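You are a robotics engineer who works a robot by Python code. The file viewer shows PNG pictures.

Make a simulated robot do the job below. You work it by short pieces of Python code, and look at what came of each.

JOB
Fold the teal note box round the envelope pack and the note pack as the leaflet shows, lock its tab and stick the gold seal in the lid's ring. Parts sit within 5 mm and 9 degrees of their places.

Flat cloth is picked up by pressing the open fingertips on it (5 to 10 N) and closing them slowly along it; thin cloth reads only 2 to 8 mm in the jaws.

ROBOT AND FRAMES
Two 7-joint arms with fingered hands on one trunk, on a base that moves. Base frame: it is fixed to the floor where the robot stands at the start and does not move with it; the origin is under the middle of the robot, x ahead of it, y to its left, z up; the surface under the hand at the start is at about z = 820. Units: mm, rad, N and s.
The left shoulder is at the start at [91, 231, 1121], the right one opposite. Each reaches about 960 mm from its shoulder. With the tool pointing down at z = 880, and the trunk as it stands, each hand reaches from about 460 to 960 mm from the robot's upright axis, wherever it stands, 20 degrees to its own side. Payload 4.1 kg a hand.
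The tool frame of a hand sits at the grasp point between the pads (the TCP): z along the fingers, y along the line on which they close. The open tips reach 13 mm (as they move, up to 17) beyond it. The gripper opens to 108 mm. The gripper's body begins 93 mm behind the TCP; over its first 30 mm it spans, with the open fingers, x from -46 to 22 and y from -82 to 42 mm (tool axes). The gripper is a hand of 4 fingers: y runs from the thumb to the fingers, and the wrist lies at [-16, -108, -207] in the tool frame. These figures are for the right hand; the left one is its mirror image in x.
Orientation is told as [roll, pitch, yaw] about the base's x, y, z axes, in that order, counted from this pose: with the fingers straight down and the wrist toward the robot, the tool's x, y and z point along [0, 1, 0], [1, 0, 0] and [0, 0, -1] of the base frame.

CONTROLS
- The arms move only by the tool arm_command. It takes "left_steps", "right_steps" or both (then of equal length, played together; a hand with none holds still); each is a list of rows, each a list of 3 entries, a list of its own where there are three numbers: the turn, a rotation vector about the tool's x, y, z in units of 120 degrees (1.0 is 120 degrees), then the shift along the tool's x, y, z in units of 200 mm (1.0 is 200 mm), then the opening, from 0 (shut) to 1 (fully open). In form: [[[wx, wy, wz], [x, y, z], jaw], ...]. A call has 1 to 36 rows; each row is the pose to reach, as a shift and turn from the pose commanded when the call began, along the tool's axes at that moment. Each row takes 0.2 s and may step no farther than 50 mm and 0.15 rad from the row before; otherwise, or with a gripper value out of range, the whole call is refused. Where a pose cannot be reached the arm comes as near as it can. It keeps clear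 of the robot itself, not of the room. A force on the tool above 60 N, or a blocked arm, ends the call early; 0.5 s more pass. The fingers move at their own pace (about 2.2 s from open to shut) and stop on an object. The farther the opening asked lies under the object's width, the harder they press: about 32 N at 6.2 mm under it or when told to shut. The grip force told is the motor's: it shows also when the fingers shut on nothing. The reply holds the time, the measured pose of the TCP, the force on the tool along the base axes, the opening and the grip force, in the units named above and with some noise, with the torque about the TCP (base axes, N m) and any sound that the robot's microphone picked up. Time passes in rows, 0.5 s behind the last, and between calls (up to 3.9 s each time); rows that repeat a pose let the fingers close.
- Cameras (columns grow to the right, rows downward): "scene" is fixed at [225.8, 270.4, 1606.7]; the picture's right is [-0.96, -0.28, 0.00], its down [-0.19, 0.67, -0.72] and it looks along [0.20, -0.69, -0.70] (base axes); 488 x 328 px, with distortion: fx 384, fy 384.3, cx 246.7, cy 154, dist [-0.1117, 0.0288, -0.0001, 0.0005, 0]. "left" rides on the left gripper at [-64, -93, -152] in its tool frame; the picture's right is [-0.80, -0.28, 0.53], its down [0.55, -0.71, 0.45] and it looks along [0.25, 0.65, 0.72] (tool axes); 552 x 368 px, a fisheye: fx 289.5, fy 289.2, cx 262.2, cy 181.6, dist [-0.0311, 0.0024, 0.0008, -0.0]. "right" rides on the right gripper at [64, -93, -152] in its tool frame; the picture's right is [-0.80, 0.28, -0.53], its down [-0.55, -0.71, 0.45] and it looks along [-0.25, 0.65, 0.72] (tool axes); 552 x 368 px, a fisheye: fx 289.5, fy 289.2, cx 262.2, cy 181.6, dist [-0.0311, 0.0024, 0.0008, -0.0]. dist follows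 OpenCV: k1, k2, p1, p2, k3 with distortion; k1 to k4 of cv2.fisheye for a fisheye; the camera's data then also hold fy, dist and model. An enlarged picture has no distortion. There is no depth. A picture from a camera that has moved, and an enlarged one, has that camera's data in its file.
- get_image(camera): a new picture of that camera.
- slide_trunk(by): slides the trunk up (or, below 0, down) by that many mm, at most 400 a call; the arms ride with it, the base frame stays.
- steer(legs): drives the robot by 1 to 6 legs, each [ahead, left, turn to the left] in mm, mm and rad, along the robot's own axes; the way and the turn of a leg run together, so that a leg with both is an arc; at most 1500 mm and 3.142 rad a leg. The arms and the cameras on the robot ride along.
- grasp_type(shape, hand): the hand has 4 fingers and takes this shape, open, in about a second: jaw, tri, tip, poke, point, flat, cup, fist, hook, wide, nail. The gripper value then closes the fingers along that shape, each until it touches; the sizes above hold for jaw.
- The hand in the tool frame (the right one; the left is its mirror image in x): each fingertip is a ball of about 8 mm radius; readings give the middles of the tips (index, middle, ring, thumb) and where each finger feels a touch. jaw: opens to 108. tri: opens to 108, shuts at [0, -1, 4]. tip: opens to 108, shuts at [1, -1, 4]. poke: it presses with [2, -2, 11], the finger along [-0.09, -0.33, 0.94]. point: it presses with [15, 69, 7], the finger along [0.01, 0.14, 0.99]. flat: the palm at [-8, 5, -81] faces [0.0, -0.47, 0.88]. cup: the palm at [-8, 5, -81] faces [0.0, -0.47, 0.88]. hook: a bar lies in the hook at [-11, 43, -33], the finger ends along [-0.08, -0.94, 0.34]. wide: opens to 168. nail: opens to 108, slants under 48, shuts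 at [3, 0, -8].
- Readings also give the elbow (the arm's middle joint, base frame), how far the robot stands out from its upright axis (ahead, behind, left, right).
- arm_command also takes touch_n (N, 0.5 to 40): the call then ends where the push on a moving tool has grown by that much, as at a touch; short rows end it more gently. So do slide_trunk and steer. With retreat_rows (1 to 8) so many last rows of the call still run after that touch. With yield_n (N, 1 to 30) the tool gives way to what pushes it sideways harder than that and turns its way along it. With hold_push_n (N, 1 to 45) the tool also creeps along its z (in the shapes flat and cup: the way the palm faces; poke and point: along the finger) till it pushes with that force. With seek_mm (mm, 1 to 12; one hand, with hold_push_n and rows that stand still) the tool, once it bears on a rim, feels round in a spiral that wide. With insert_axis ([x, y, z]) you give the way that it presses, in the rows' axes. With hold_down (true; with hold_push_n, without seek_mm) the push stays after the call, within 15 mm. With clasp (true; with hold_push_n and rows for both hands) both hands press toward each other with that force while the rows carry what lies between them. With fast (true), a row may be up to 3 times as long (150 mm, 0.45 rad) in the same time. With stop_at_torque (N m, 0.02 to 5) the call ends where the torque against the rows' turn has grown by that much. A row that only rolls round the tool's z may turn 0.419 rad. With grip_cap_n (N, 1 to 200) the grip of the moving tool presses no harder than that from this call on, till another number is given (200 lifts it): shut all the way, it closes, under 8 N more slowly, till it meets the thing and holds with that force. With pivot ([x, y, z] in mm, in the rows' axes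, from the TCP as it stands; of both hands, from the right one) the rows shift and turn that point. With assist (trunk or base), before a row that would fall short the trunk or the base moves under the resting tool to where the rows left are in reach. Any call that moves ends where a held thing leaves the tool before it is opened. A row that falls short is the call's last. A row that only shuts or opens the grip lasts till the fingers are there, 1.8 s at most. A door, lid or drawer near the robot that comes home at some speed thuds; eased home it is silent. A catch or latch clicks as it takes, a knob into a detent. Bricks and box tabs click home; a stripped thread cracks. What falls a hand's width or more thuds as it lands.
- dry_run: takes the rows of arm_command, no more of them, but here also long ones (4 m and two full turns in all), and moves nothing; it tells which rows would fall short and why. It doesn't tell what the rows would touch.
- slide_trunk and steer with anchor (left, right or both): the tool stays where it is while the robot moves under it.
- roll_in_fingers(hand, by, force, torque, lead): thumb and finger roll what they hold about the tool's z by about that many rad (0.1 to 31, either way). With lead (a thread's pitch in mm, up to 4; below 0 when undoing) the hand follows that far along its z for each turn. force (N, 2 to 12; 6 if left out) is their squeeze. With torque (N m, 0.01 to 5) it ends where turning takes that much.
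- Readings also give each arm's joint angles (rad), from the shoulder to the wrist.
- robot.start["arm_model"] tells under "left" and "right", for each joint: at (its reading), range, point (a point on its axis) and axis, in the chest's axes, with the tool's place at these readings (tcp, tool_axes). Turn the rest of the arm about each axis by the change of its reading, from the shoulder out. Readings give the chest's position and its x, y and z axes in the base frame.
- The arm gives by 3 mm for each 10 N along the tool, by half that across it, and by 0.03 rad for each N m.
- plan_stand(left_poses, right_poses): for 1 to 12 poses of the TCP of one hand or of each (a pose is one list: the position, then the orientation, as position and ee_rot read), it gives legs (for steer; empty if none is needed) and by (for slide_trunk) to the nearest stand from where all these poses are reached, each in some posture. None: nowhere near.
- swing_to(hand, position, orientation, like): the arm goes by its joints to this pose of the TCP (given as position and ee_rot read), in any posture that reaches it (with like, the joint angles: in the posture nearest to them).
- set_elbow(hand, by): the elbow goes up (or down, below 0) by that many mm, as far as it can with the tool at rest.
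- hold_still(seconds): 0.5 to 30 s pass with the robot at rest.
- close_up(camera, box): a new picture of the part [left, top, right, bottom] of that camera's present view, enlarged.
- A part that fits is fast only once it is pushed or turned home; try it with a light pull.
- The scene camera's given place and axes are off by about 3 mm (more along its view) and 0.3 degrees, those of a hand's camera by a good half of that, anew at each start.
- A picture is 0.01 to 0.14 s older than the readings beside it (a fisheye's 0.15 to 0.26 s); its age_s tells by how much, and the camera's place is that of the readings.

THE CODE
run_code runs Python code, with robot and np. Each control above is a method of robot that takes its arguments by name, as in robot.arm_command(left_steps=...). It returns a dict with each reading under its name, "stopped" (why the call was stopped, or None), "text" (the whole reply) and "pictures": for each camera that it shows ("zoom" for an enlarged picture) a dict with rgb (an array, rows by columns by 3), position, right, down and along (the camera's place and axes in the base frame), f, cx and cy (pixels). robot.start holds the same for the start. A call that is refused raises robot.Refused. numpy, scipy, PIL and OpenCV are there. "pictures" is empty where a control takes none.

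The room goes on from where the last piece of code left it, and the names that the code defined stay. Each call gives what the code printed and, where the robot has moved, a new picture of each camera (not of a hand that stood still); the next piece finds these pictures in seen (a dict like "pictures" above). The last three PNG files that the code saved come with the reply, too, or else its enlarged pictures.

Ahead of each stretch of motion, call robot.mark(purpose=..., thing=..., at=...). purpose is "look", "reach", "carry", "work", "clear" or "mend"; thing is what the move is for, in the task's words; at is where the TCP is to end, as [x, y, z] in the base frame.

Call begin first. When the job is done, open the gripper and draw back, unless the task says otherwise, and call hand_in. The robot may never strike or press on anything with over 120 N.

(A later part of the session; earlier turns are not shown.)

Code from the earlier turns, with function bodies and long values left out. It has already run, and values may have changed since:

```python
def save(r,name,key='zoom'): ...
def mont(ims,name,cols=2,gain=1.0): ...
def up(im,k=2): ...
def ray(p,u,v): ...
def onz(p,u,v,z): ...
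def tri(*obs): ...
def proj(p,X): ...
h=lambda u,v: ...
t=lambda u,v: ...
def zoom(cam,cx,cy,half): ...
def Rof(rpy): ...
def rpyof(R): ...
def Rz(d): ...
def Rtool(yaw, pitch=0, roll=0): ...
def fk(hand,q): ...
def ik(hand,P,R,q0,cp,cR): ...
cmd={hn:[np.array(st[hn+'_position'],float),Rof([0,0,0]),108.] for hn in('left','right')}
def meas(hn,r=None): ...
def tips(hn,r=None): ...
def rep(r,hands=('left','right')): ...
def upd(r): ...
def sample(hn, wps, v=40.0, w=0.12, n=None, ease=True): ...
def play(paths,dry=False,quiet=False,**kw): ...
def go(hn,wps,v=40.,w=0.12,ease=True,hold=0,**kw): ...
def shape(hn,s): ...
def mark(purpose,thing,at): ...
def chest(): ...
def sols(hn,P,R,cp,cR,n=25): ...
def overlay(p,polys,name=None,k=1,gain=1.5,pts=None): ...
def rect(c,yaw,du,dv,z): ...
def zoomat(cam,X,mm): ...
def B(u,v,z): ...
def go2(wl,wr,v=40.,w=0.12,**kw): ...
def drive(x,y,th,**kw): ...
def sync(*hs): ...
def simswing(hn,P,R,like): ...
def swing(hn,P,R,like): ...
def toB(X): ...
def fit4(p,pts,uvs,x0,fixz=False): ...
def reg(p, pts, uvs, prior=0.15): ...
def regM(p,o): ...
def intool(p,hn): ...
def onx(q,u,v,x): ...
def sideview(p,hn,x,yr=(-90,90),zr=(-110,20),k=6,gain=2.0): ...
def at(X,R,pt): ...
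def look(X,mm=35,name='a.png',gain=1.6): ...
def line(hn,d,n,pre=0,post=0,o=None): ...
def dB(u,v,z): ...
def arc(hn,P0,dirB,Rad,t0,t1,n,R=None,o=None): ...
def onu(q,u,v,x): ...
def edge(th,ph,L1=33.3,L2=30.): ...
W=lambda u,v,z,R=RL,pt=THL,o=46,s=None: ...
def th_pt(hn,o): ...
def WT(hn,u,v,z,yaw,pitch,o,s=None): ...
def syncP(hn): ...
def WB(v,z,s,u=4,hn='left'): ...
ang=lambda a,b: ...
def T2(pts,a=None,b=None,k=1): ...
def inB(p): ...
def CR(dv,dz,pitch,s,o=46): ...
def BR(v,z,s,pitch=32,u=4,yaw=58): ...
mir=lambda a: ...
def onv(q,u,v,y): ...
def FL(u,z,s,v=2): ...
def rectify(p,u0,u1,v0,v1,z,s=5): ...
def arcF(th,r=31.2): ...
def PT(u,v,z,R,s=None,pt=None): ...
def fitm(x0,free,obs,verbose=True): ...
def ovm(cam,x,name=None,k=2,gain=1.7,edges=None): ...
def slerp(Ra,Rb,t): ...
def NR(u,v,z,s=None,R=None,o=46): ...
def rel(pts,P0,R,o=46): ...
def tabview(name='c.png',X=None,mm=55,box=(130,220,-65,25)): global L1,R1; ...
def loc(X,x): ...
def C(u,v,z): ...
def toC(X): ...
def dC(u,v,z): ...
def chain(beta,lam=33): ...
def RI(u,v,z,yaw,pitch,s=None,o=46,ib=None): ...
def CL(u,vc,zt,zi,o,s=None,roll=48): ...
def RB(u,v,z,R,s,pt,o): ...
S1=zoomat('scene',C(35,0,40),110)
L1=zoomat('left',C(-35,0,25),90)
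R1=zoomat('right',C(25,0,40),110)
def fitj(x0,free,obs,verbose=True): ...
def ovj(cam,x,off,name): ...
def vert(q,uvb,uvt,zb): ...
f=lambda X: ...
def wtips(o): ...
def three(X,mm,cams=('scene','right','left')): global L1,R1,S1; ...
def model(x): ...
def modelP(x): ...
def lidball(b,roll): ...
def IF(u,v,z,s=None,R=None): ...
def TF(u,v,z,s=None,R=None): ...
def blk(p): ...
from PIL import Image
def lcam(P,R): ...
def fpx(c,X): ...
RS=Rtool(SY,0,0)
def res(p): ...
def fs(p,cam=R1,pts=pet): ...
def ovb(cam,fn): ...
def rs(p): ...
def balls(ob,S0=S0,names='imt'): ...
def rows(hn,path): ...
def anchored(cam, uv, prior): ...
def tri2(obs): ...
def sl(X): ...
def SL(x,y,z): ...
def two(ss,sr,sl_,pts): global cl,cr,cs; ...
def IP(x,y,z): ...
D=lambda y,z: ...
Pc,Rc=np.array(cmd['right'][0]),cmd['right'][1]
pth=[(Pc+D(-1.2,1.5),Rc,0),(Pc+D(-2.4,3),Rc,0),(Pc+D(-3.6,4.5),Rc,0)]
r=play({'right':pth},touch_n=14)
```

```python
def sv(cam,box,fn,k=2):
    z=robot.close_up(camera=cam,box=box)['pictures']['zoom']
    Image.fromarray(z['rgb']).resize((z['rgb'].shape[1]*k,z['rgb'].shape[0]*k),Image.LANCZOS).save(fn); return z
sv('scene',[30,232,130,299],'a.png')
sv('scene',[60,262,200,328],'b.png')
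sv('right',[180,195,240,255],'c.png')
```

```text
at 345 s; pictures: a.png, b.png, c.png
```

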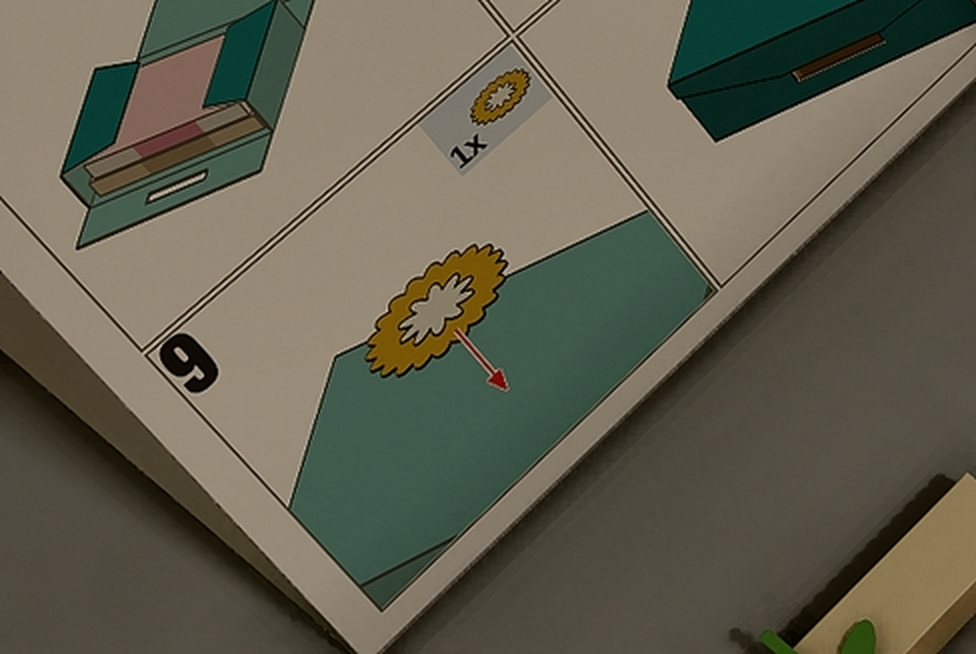

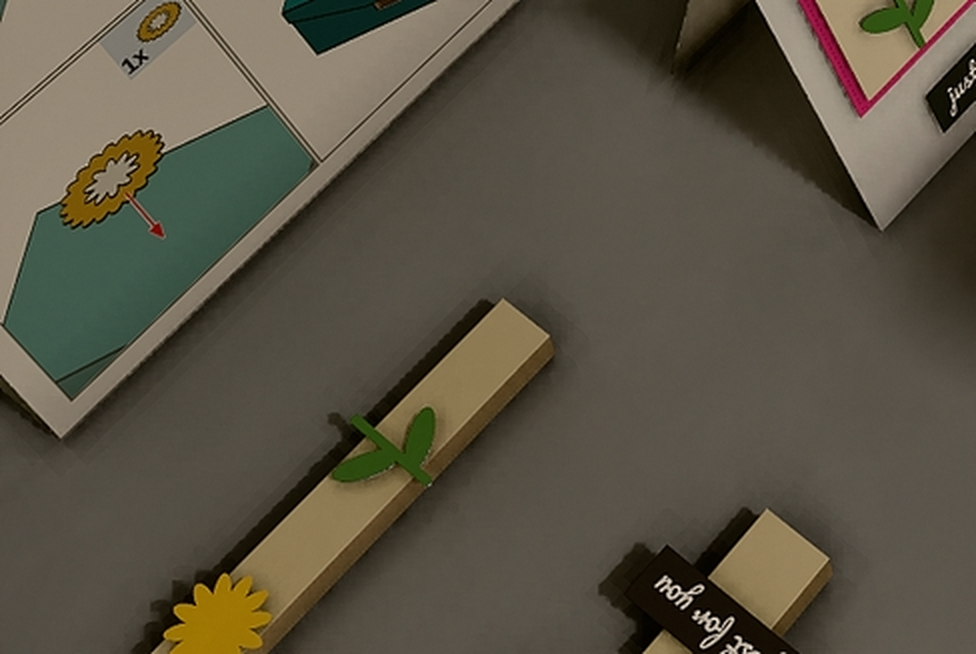

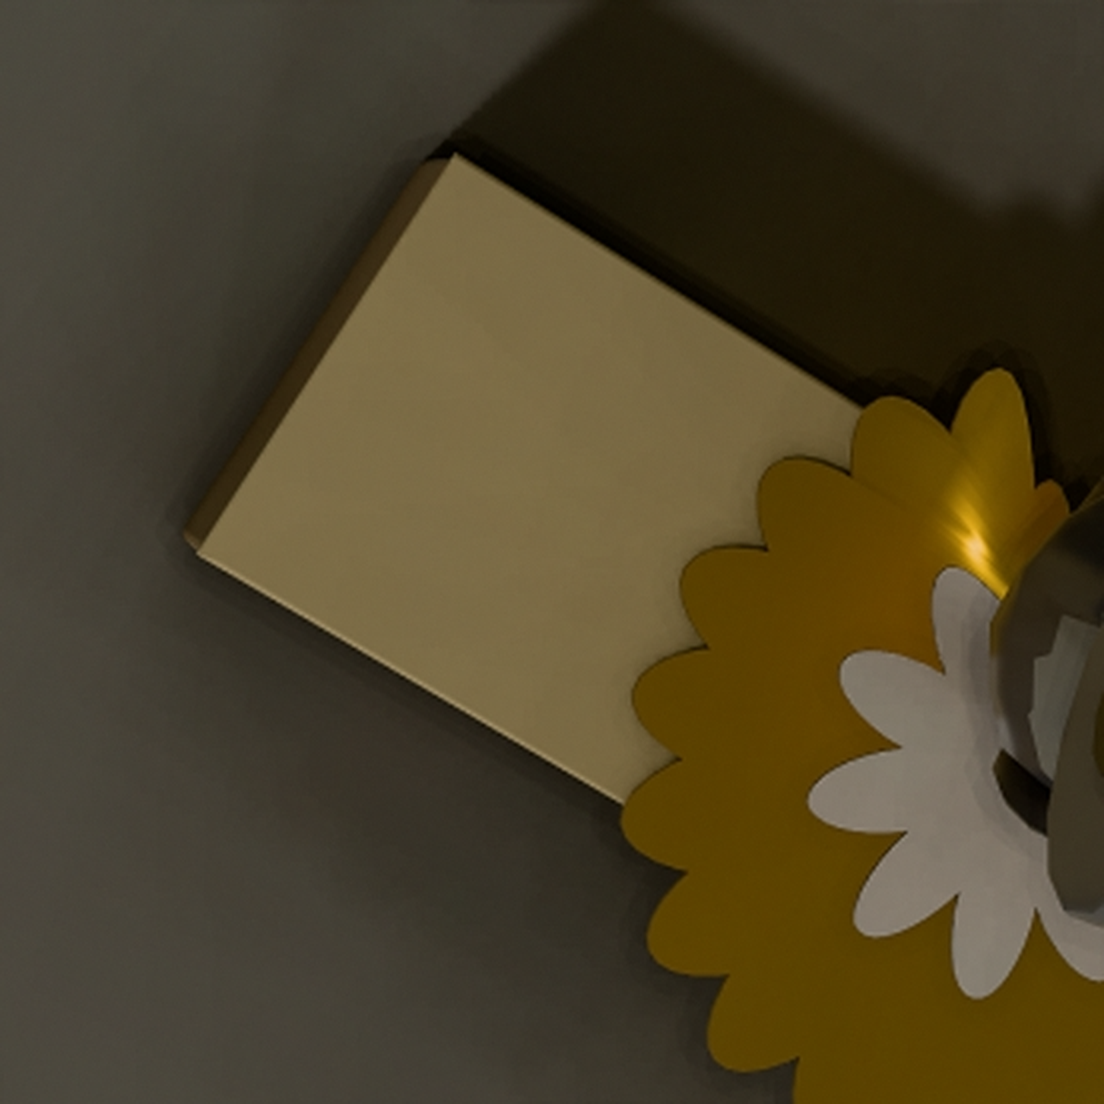

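```python
syncP('right')
Pc,Rc=np.array(cmd['right'][0]),cmd['right'][1]
wps=[(Pc+D(-0.5,1),Rc,10,2),(SL(-1.5,4,27),slerp(Rc,RS,0.45),30,4),(SL(-1.5,0.5,18),RS,50,4)]
mark('mend','gold seal',wps[-1][0])
r=go('right',wps,w=0.07,hold=1)
three(SL(0,0,8),40)
```

```text
t 347.9 stopped None
right [470.6, -591.3, 853.4] rot [  0.4  -0.1 -19.3] F [-0.1, 0.5, 0.0] T [0.0, 0.03, -0.01] open 47.1 grip 0.2
   tips [[0.2, 33.0, 4.0], [-10.7, -3.8, -51.1], [-26.7, -8.3, -59.6], [-2.4, -33.3, 2.4]] cmd-meas [ 1.8 -1.3 -3.4]
  > right joints allow a turn about the tool's z of: [1.745, -1.92]
at 348 s; pictures: scene, right, a.png, b.png, c.png
```

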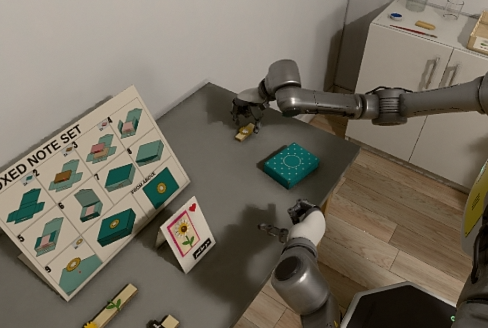

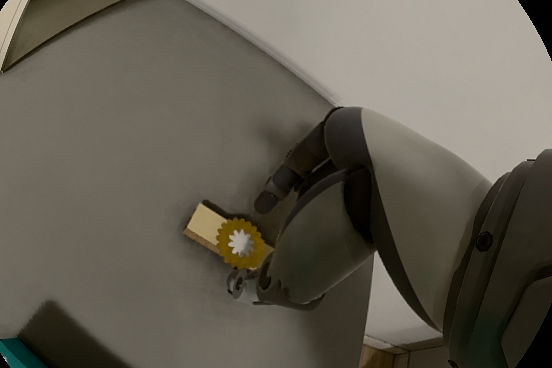

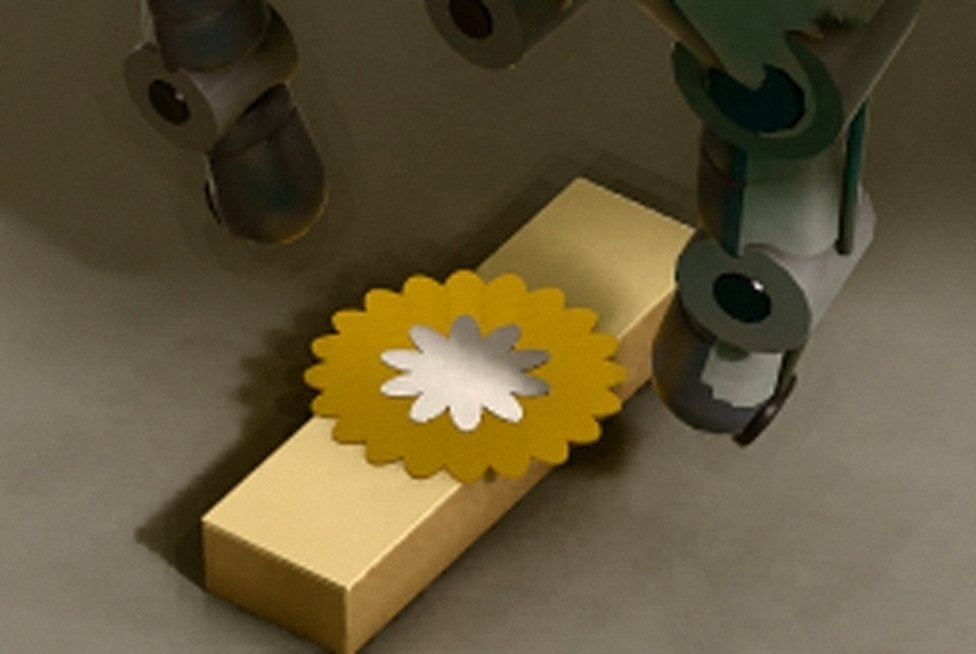

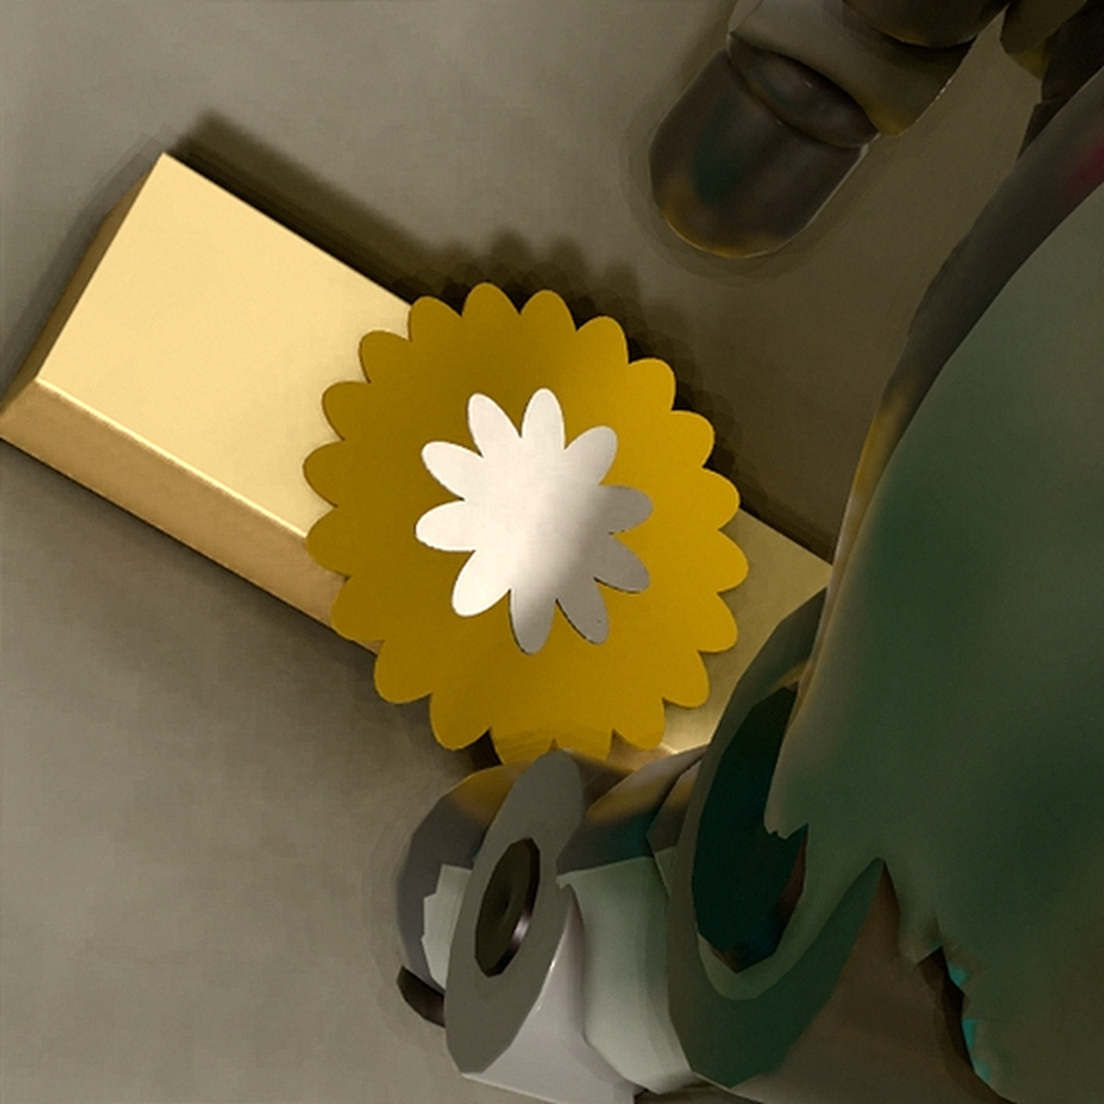

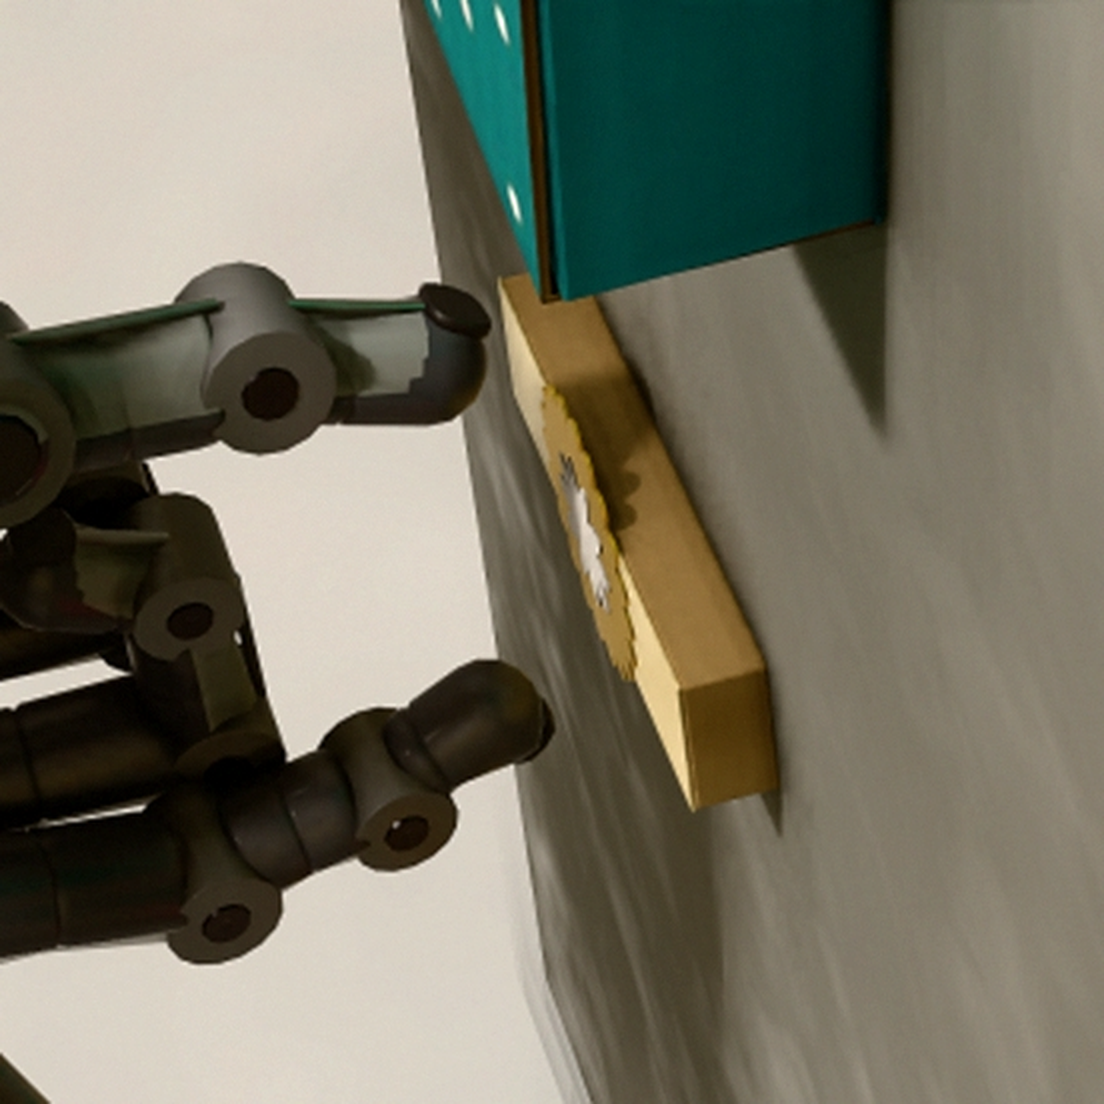

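```python
bb=two((465,373),(532,521),(586,533),{'i':((270,187),(737,171),(491,714)),'t':((714,373),(505,870),(429,369))})
mid=(bb['i']+bb['t'])/2
Pc,Rc=np.array(cmd['right'][0]),cmd['right'][1]
dd=SL(-0.4,0,1.0)-mid; print(np.round(dd,1))
wps=[(Pc+dd*[1,1,0.45],Rc,50,4),(Pc+dd,Rc,50,3.2)]
mark('mend','gold seal',wps[-1][0])
r=go('right',wps,touch_n=3)
three(SL(0,0,2),36)
```

```text
i SL [ 0.6 28.4 16.3] err 0.31 in tool [ 1.2 30.   5.2]
t SL [ -1.5 -34.1  17.3] err 0.96 in tool [ -0.3 -32.5   4. ]
[  2.7  -0.9 -15.8]
t 350.1 stopped None
right [474.9, -593.1, 838.0] rot [  0.4   0.  -19.3] F [1.1, -0.9, -0.2] T [0.0, 0.03, 0.03] open 47.2 grip 0.1
   tips [[0.2, 33.0, 4.0], [-10.7, -3.8, -51.1], [-26.7, -8.3, -59.6], [-2.4, -33.3, 2.4]] cmd-meas [ 0.1 -0.4 -3.8]
  > right joints allow a turn about the tool's z of: [1.571, -1.92]
at 350 s; pictures: scene, right, a.png, b.png, c.png
```

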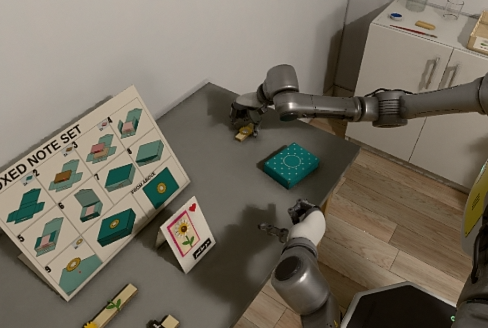

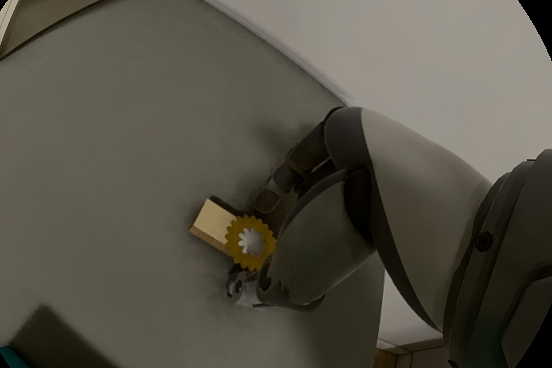

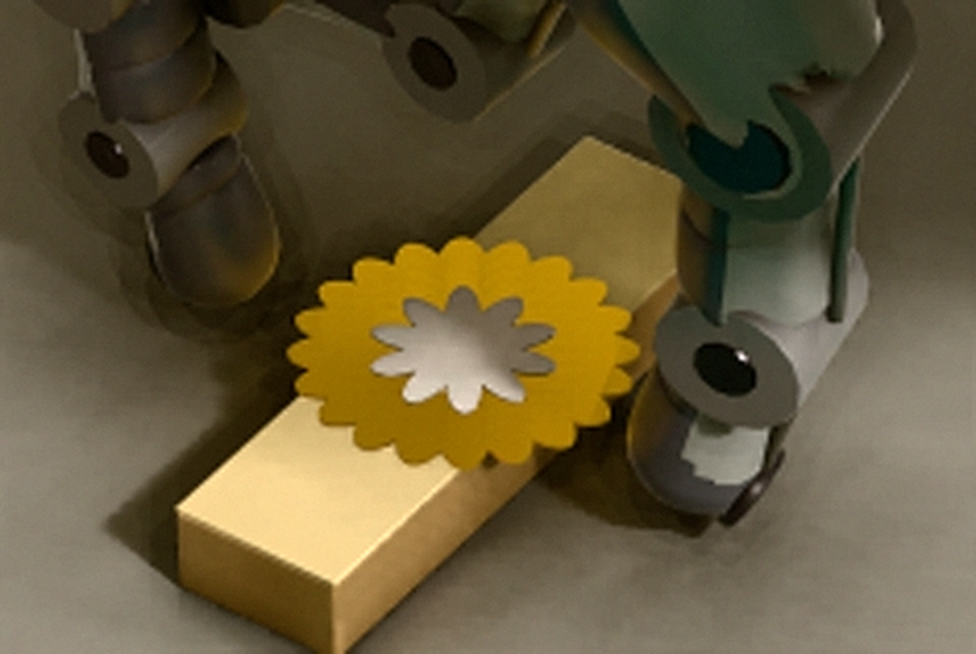

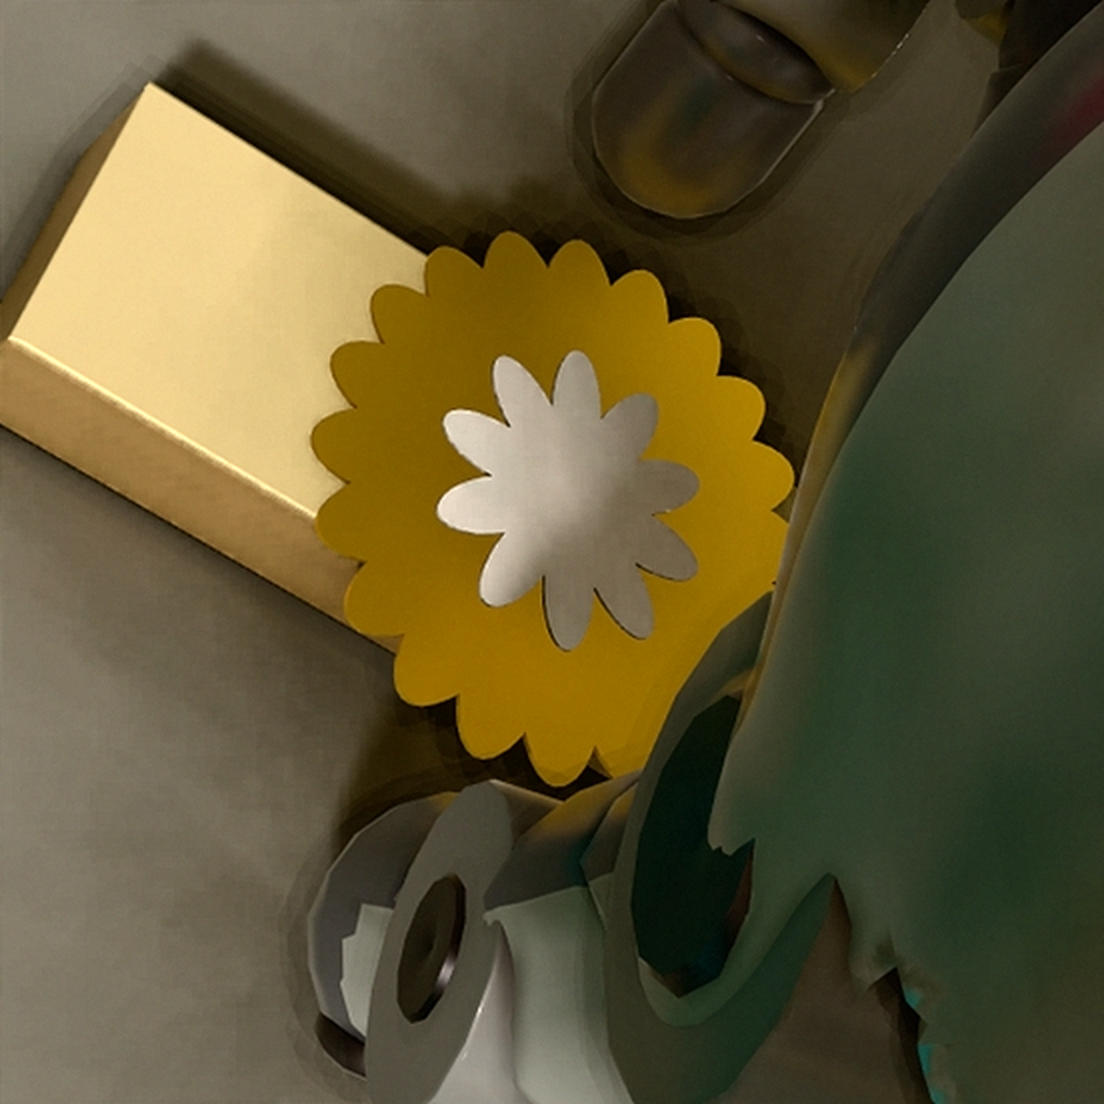

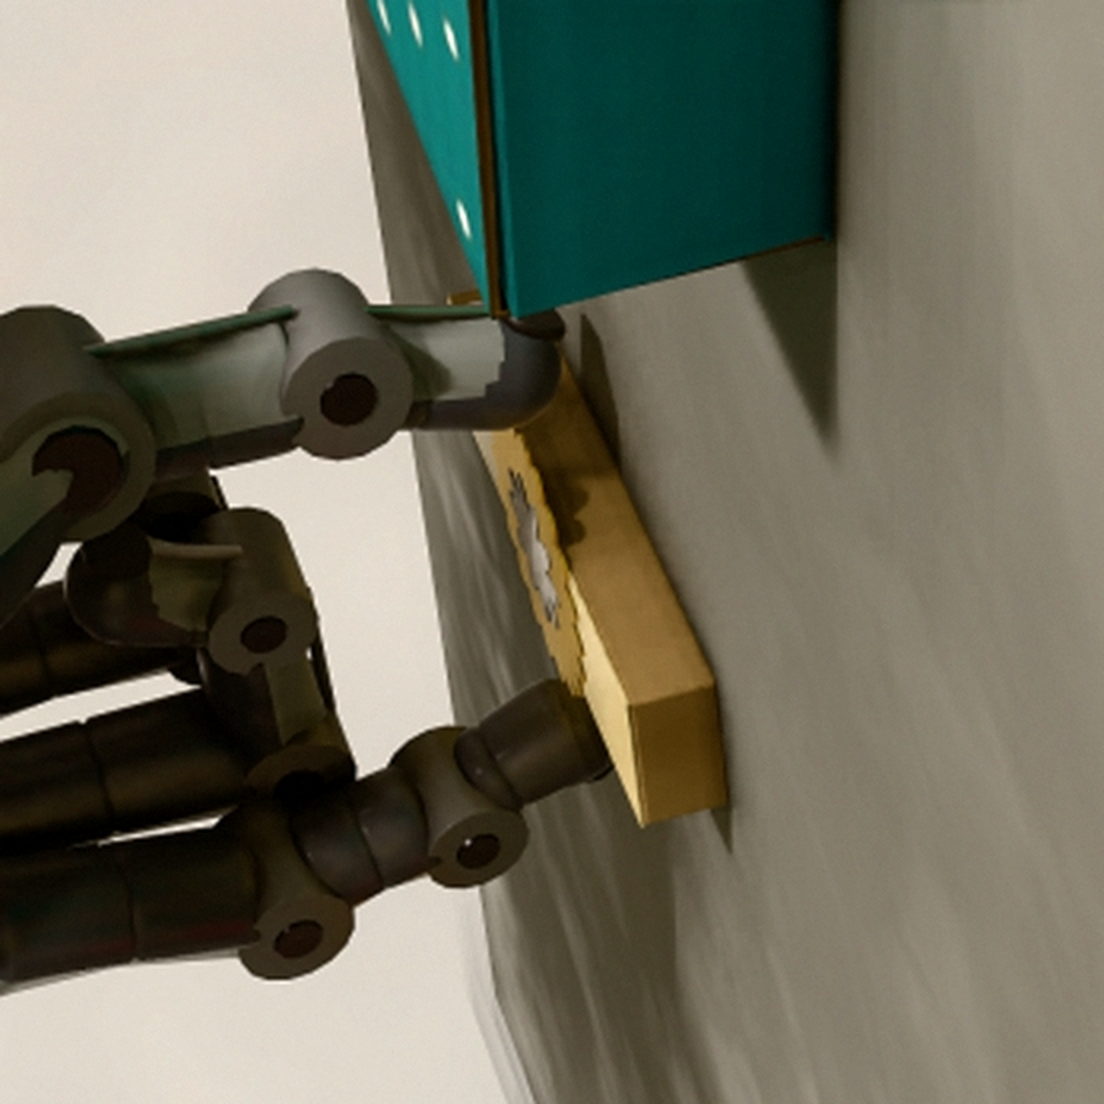

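```python
bb=two((463,349),(568,497),(533,549),{'i':((216,243),(687,124),(563,733)),'t':((694,447),(427,912),(504,374))})
```

```text
i SL [ 1.2 34.1 -0.6] err 0.06 in tool [ 2.  31.1  6.6]
t SL [ -0.8 -30.9   0.6] err 0.28 in tool [  0.6 -33.9   5.4]
at 350 s; pictures: none, as the robot has not moved
```

```python
Pc,Rc=np.array(cmd['right'][0]),cmd['right'][1]
Pg=Pc+D(-1.8,1.0)
mark('mend','gold seal',Pg)
r=play({'right':[(Pg,Rc,50),(Pg,Rc,0),(Pg,Rc,0),(Pg,Rc,0),(Pg,Rc,0)]},grip_cap_n=20)
print([l for l in r['text'].split('\n') if 'heard' in l])
three(SL(0,0,2),36)
```

```text
t 352.4 stopped None
right [473.9, -592.2, 841.9] rot [  0.6  -0.3 -19.4] F [-0.9, -1.8, 6.3] T [0.06, -0.09, -0.05] open 26.3 grip 20.5
   tips [[2.6, 16.5, 2.8], [-8.7, -3.1, -63.0], [-26.9, -5.5, -71.7], [-0.3, -15.7, 1.2]] cmd-meas [-0.6 -0.7 -6.7]
  > left_mean force: [0.05, -0.09, 0.09]
  > right_mean force: [0.28, -1.13, 5.75]
  > right_touch: [[-1.8, 17.8, 8.2], -, -, [-2.3, -17.2, 9.3]]
  > right joints allow a turn about the tool's z of: [1.571, -1.92]
[]
at 352 s; pictures: scene, right, a.png, b.png, c.png
```

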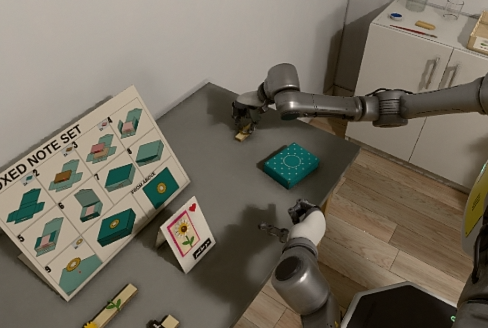

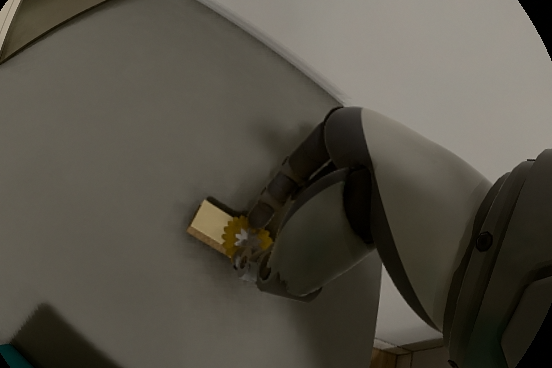

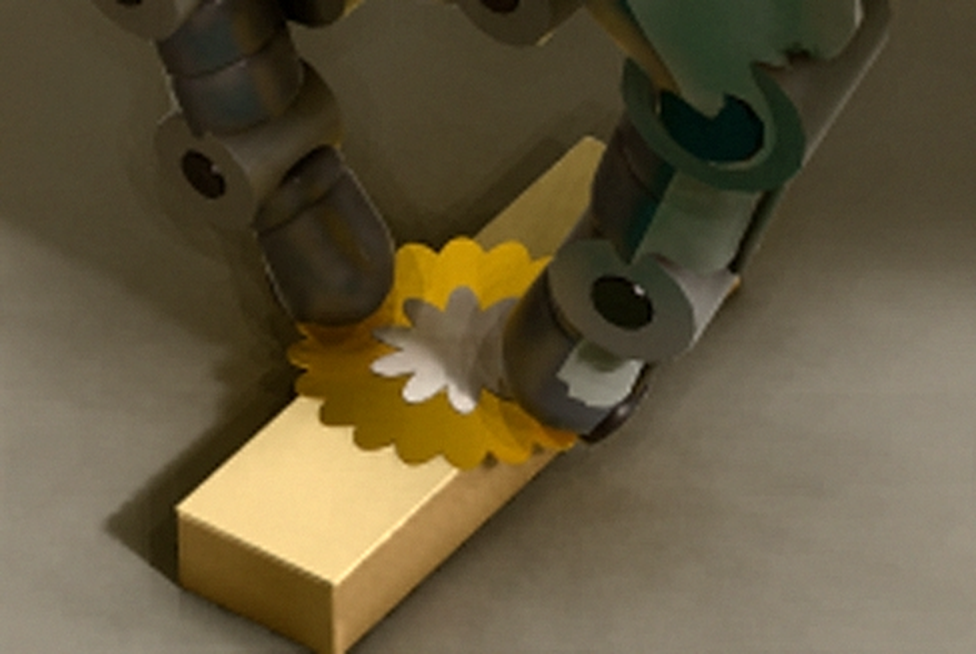

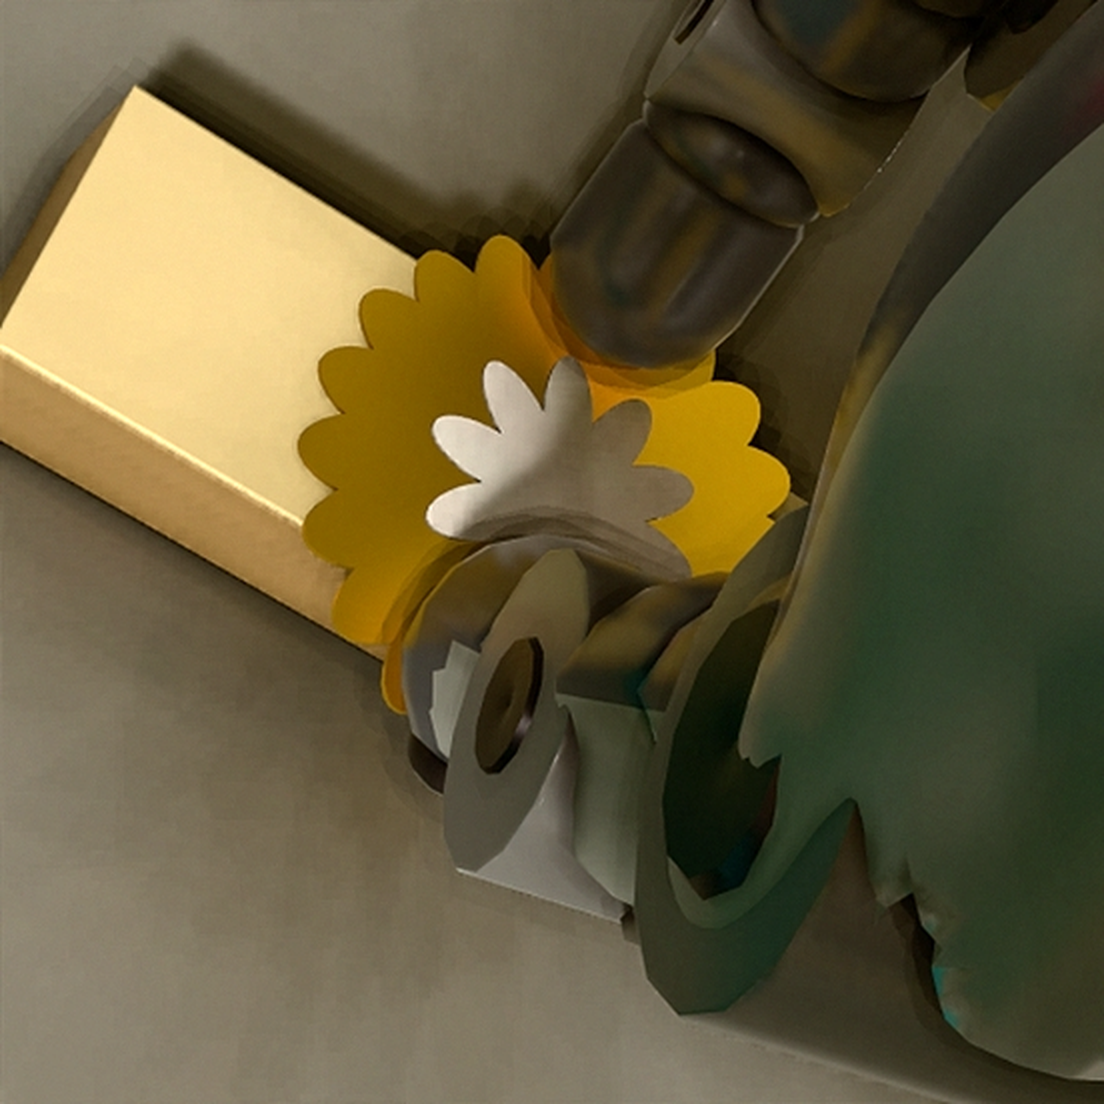

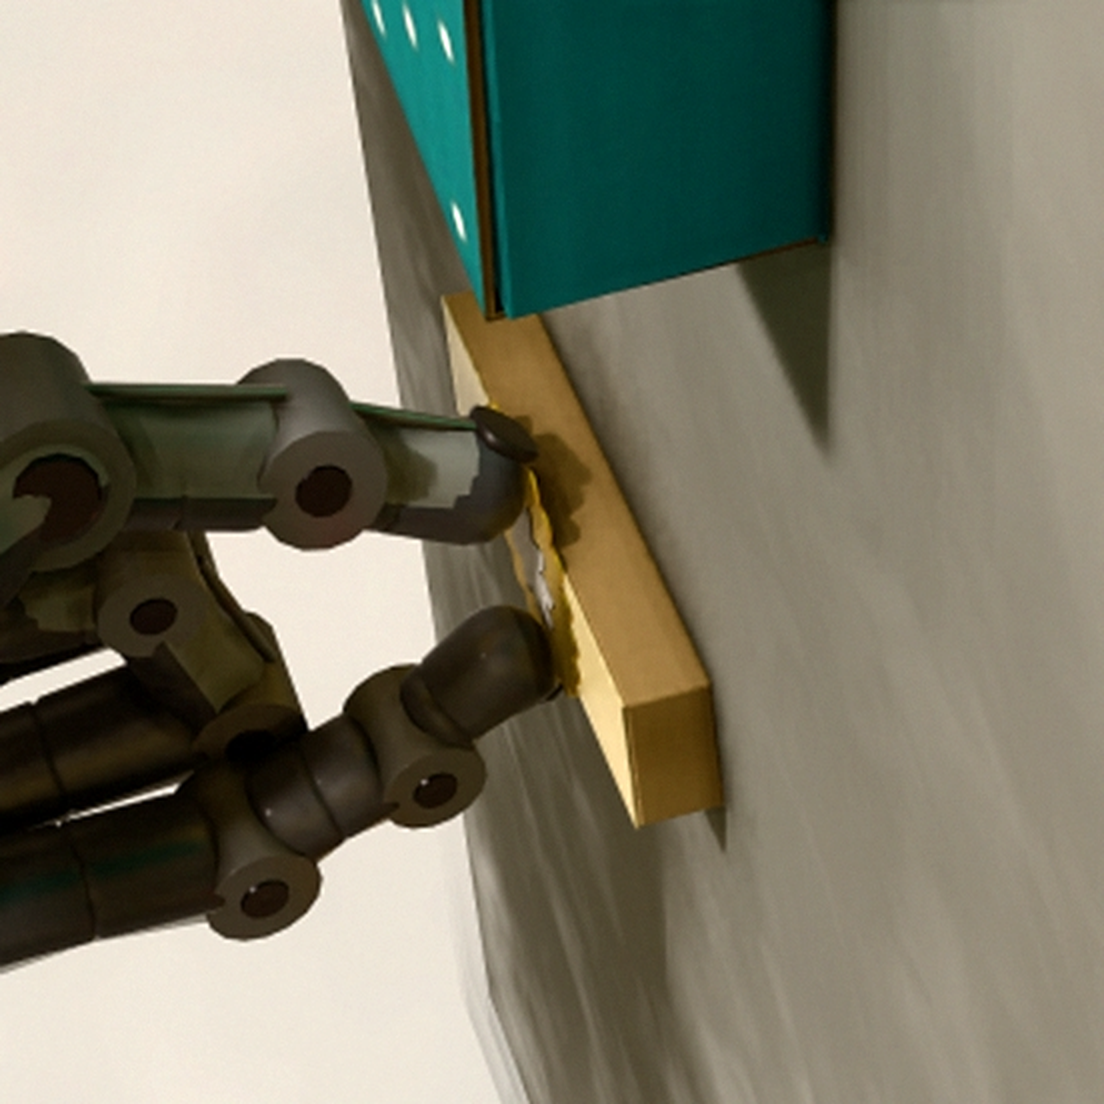

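```python
Pc,Rc=np.array(cmd['right'][0]),cmd['right'][1]
pth=[(Pc+D(0,z),Rc,0) for z in (1.4,2.8,4.0)]
mark('mend','gold seal',pth[-1][0])
r=play({'right':pth})
print([l for l in r['text'].split('\n') if 'heard' in l])
three(SL(0,0,2),30)
```

```text
t 353.5 stopped None
right [473.3, -593.6, 847.6] rot [  0.5  -0.3 -19.4] F [0.0, -2.0, 7.4] T [0.09, -0.03, -0.05] open 24.5 grip 20.0
   tips [[2.0, 14.0, 1.8], [-8.7, -3.1, -63.0], [-26.9, -5.5, -71.7], [1.3, -13.1, 0.9]] cmd-meas [ 0.   0.7 -8.4]
  > right_touch: [[-1.5, 16.5, 9.0], -, -, [-3.1, -17.0, 6.4]]
  > right joints allow a turn about the tool's z of: [1.571, -1.92]
[]
at 353 s; pictures: scene, right, a.png, b.png, c.png
```

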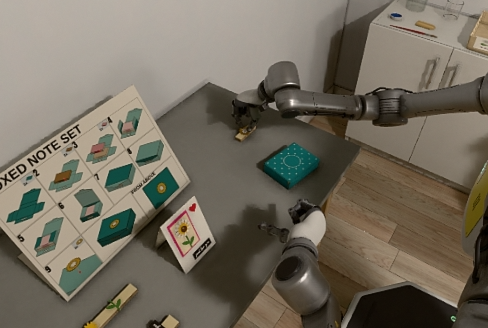

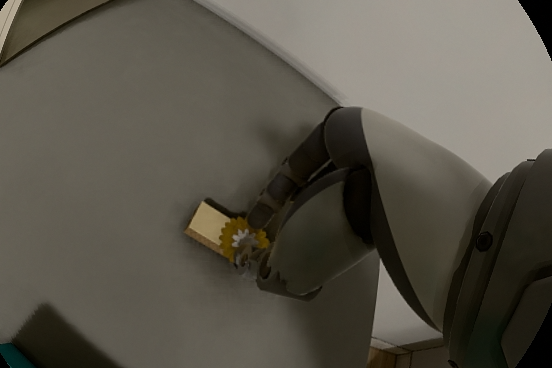

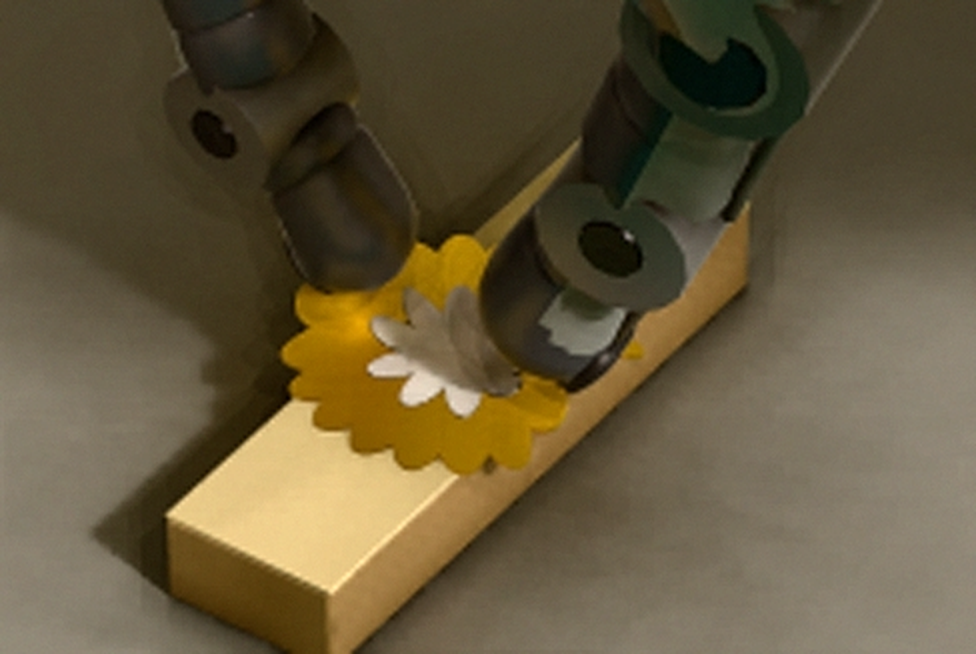

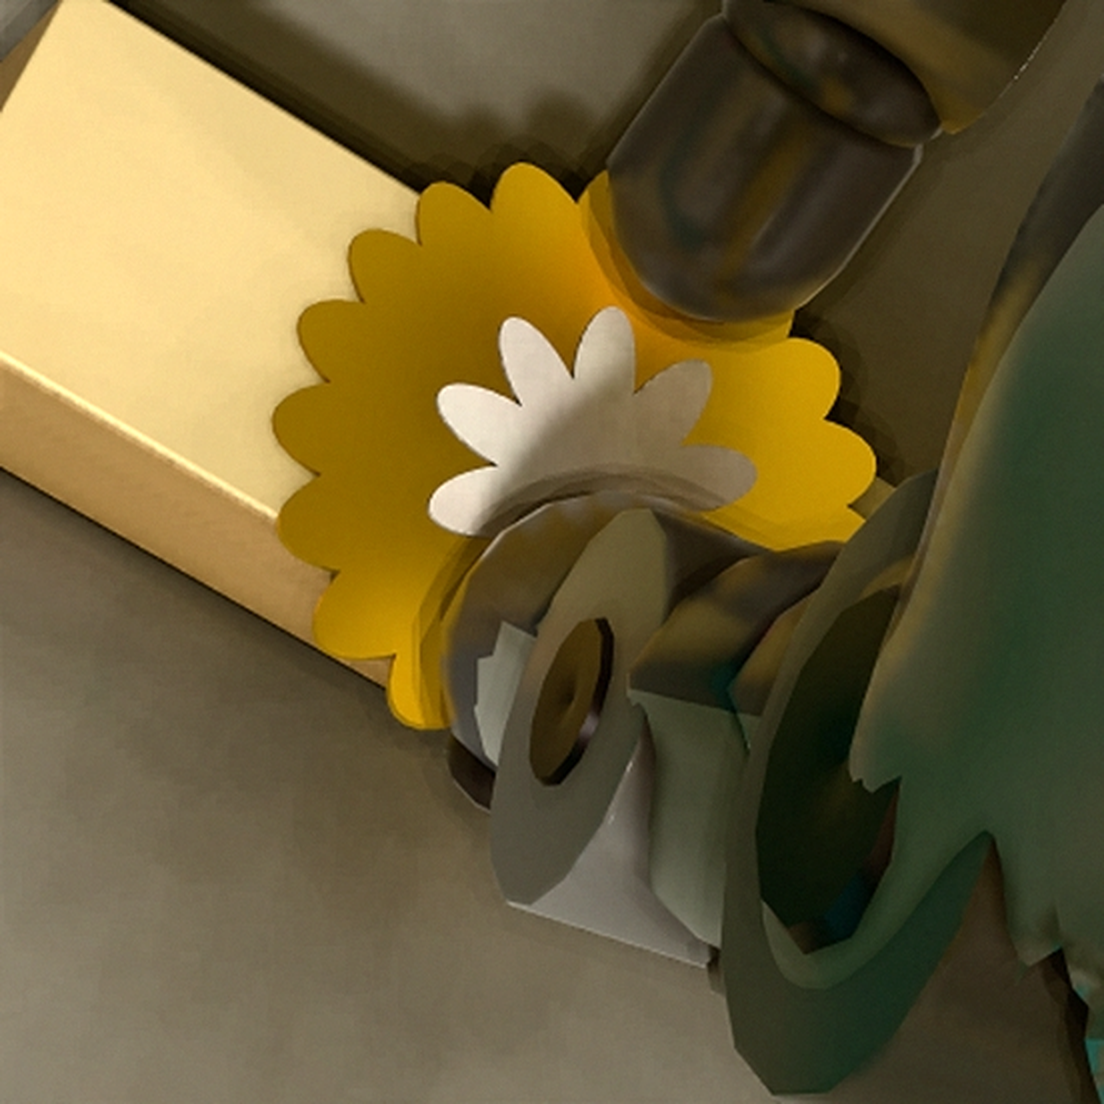

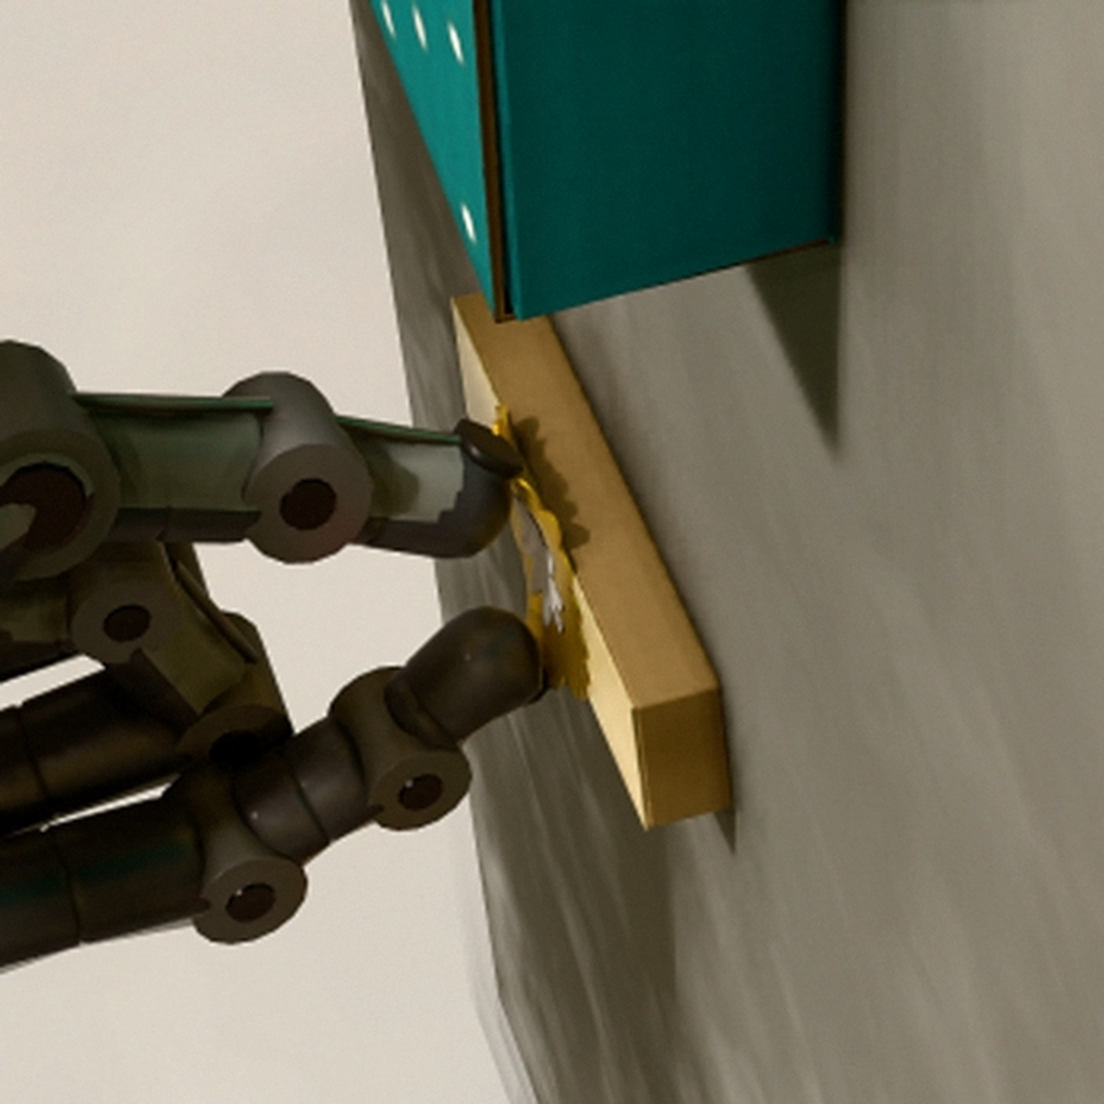

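```python
K2=(S1,R1,L1)
Pc,Rc=np.array(cmd['right'][0]),cmd['right'][1]
pth=[(Pc+RS@np.array([x,0,z]),Rc,0) for x,z in ((1.5,0.7),(3,1.4),(4.5,2))]
mark('mend','gold seal',pth[-1][0])
r=play({'right':pth})
print([l for l in r['text'].split('\n') if 'heard' in l])
three(SL(0,0,2),30)
```

```text
t 354.3 stopped stopped in row 2 (right hand): the held thing left the tool; the commanded pose is now the measured one
right [471.0, -592.6, 845.1] rot [  0.4   0.2 -19.4] F [-6.4, -0.3, 3.3] T [0.03, 0.1, 0.01] open 24.9 grip 20.1
   tips [[3.0, 1.5, -2.9], [-9.1, -2.6, -63.8], [-26.9, -5.5, -71.7], [0.4, -10.9, -0.4]] cmd-meas [0. 0. 0.]
  > right_touch: [-, -, -, [-1.5, -12.4, 6.2]]
  > right joints allow a turn about the tool's z of: [1.571, -1.92]
  > stopped in row 2 (right hand): the held thing left the tool; the commanded pose is now the measured one
[]
at 355 s; pictures: scene, a.png, b.png, c.png
```

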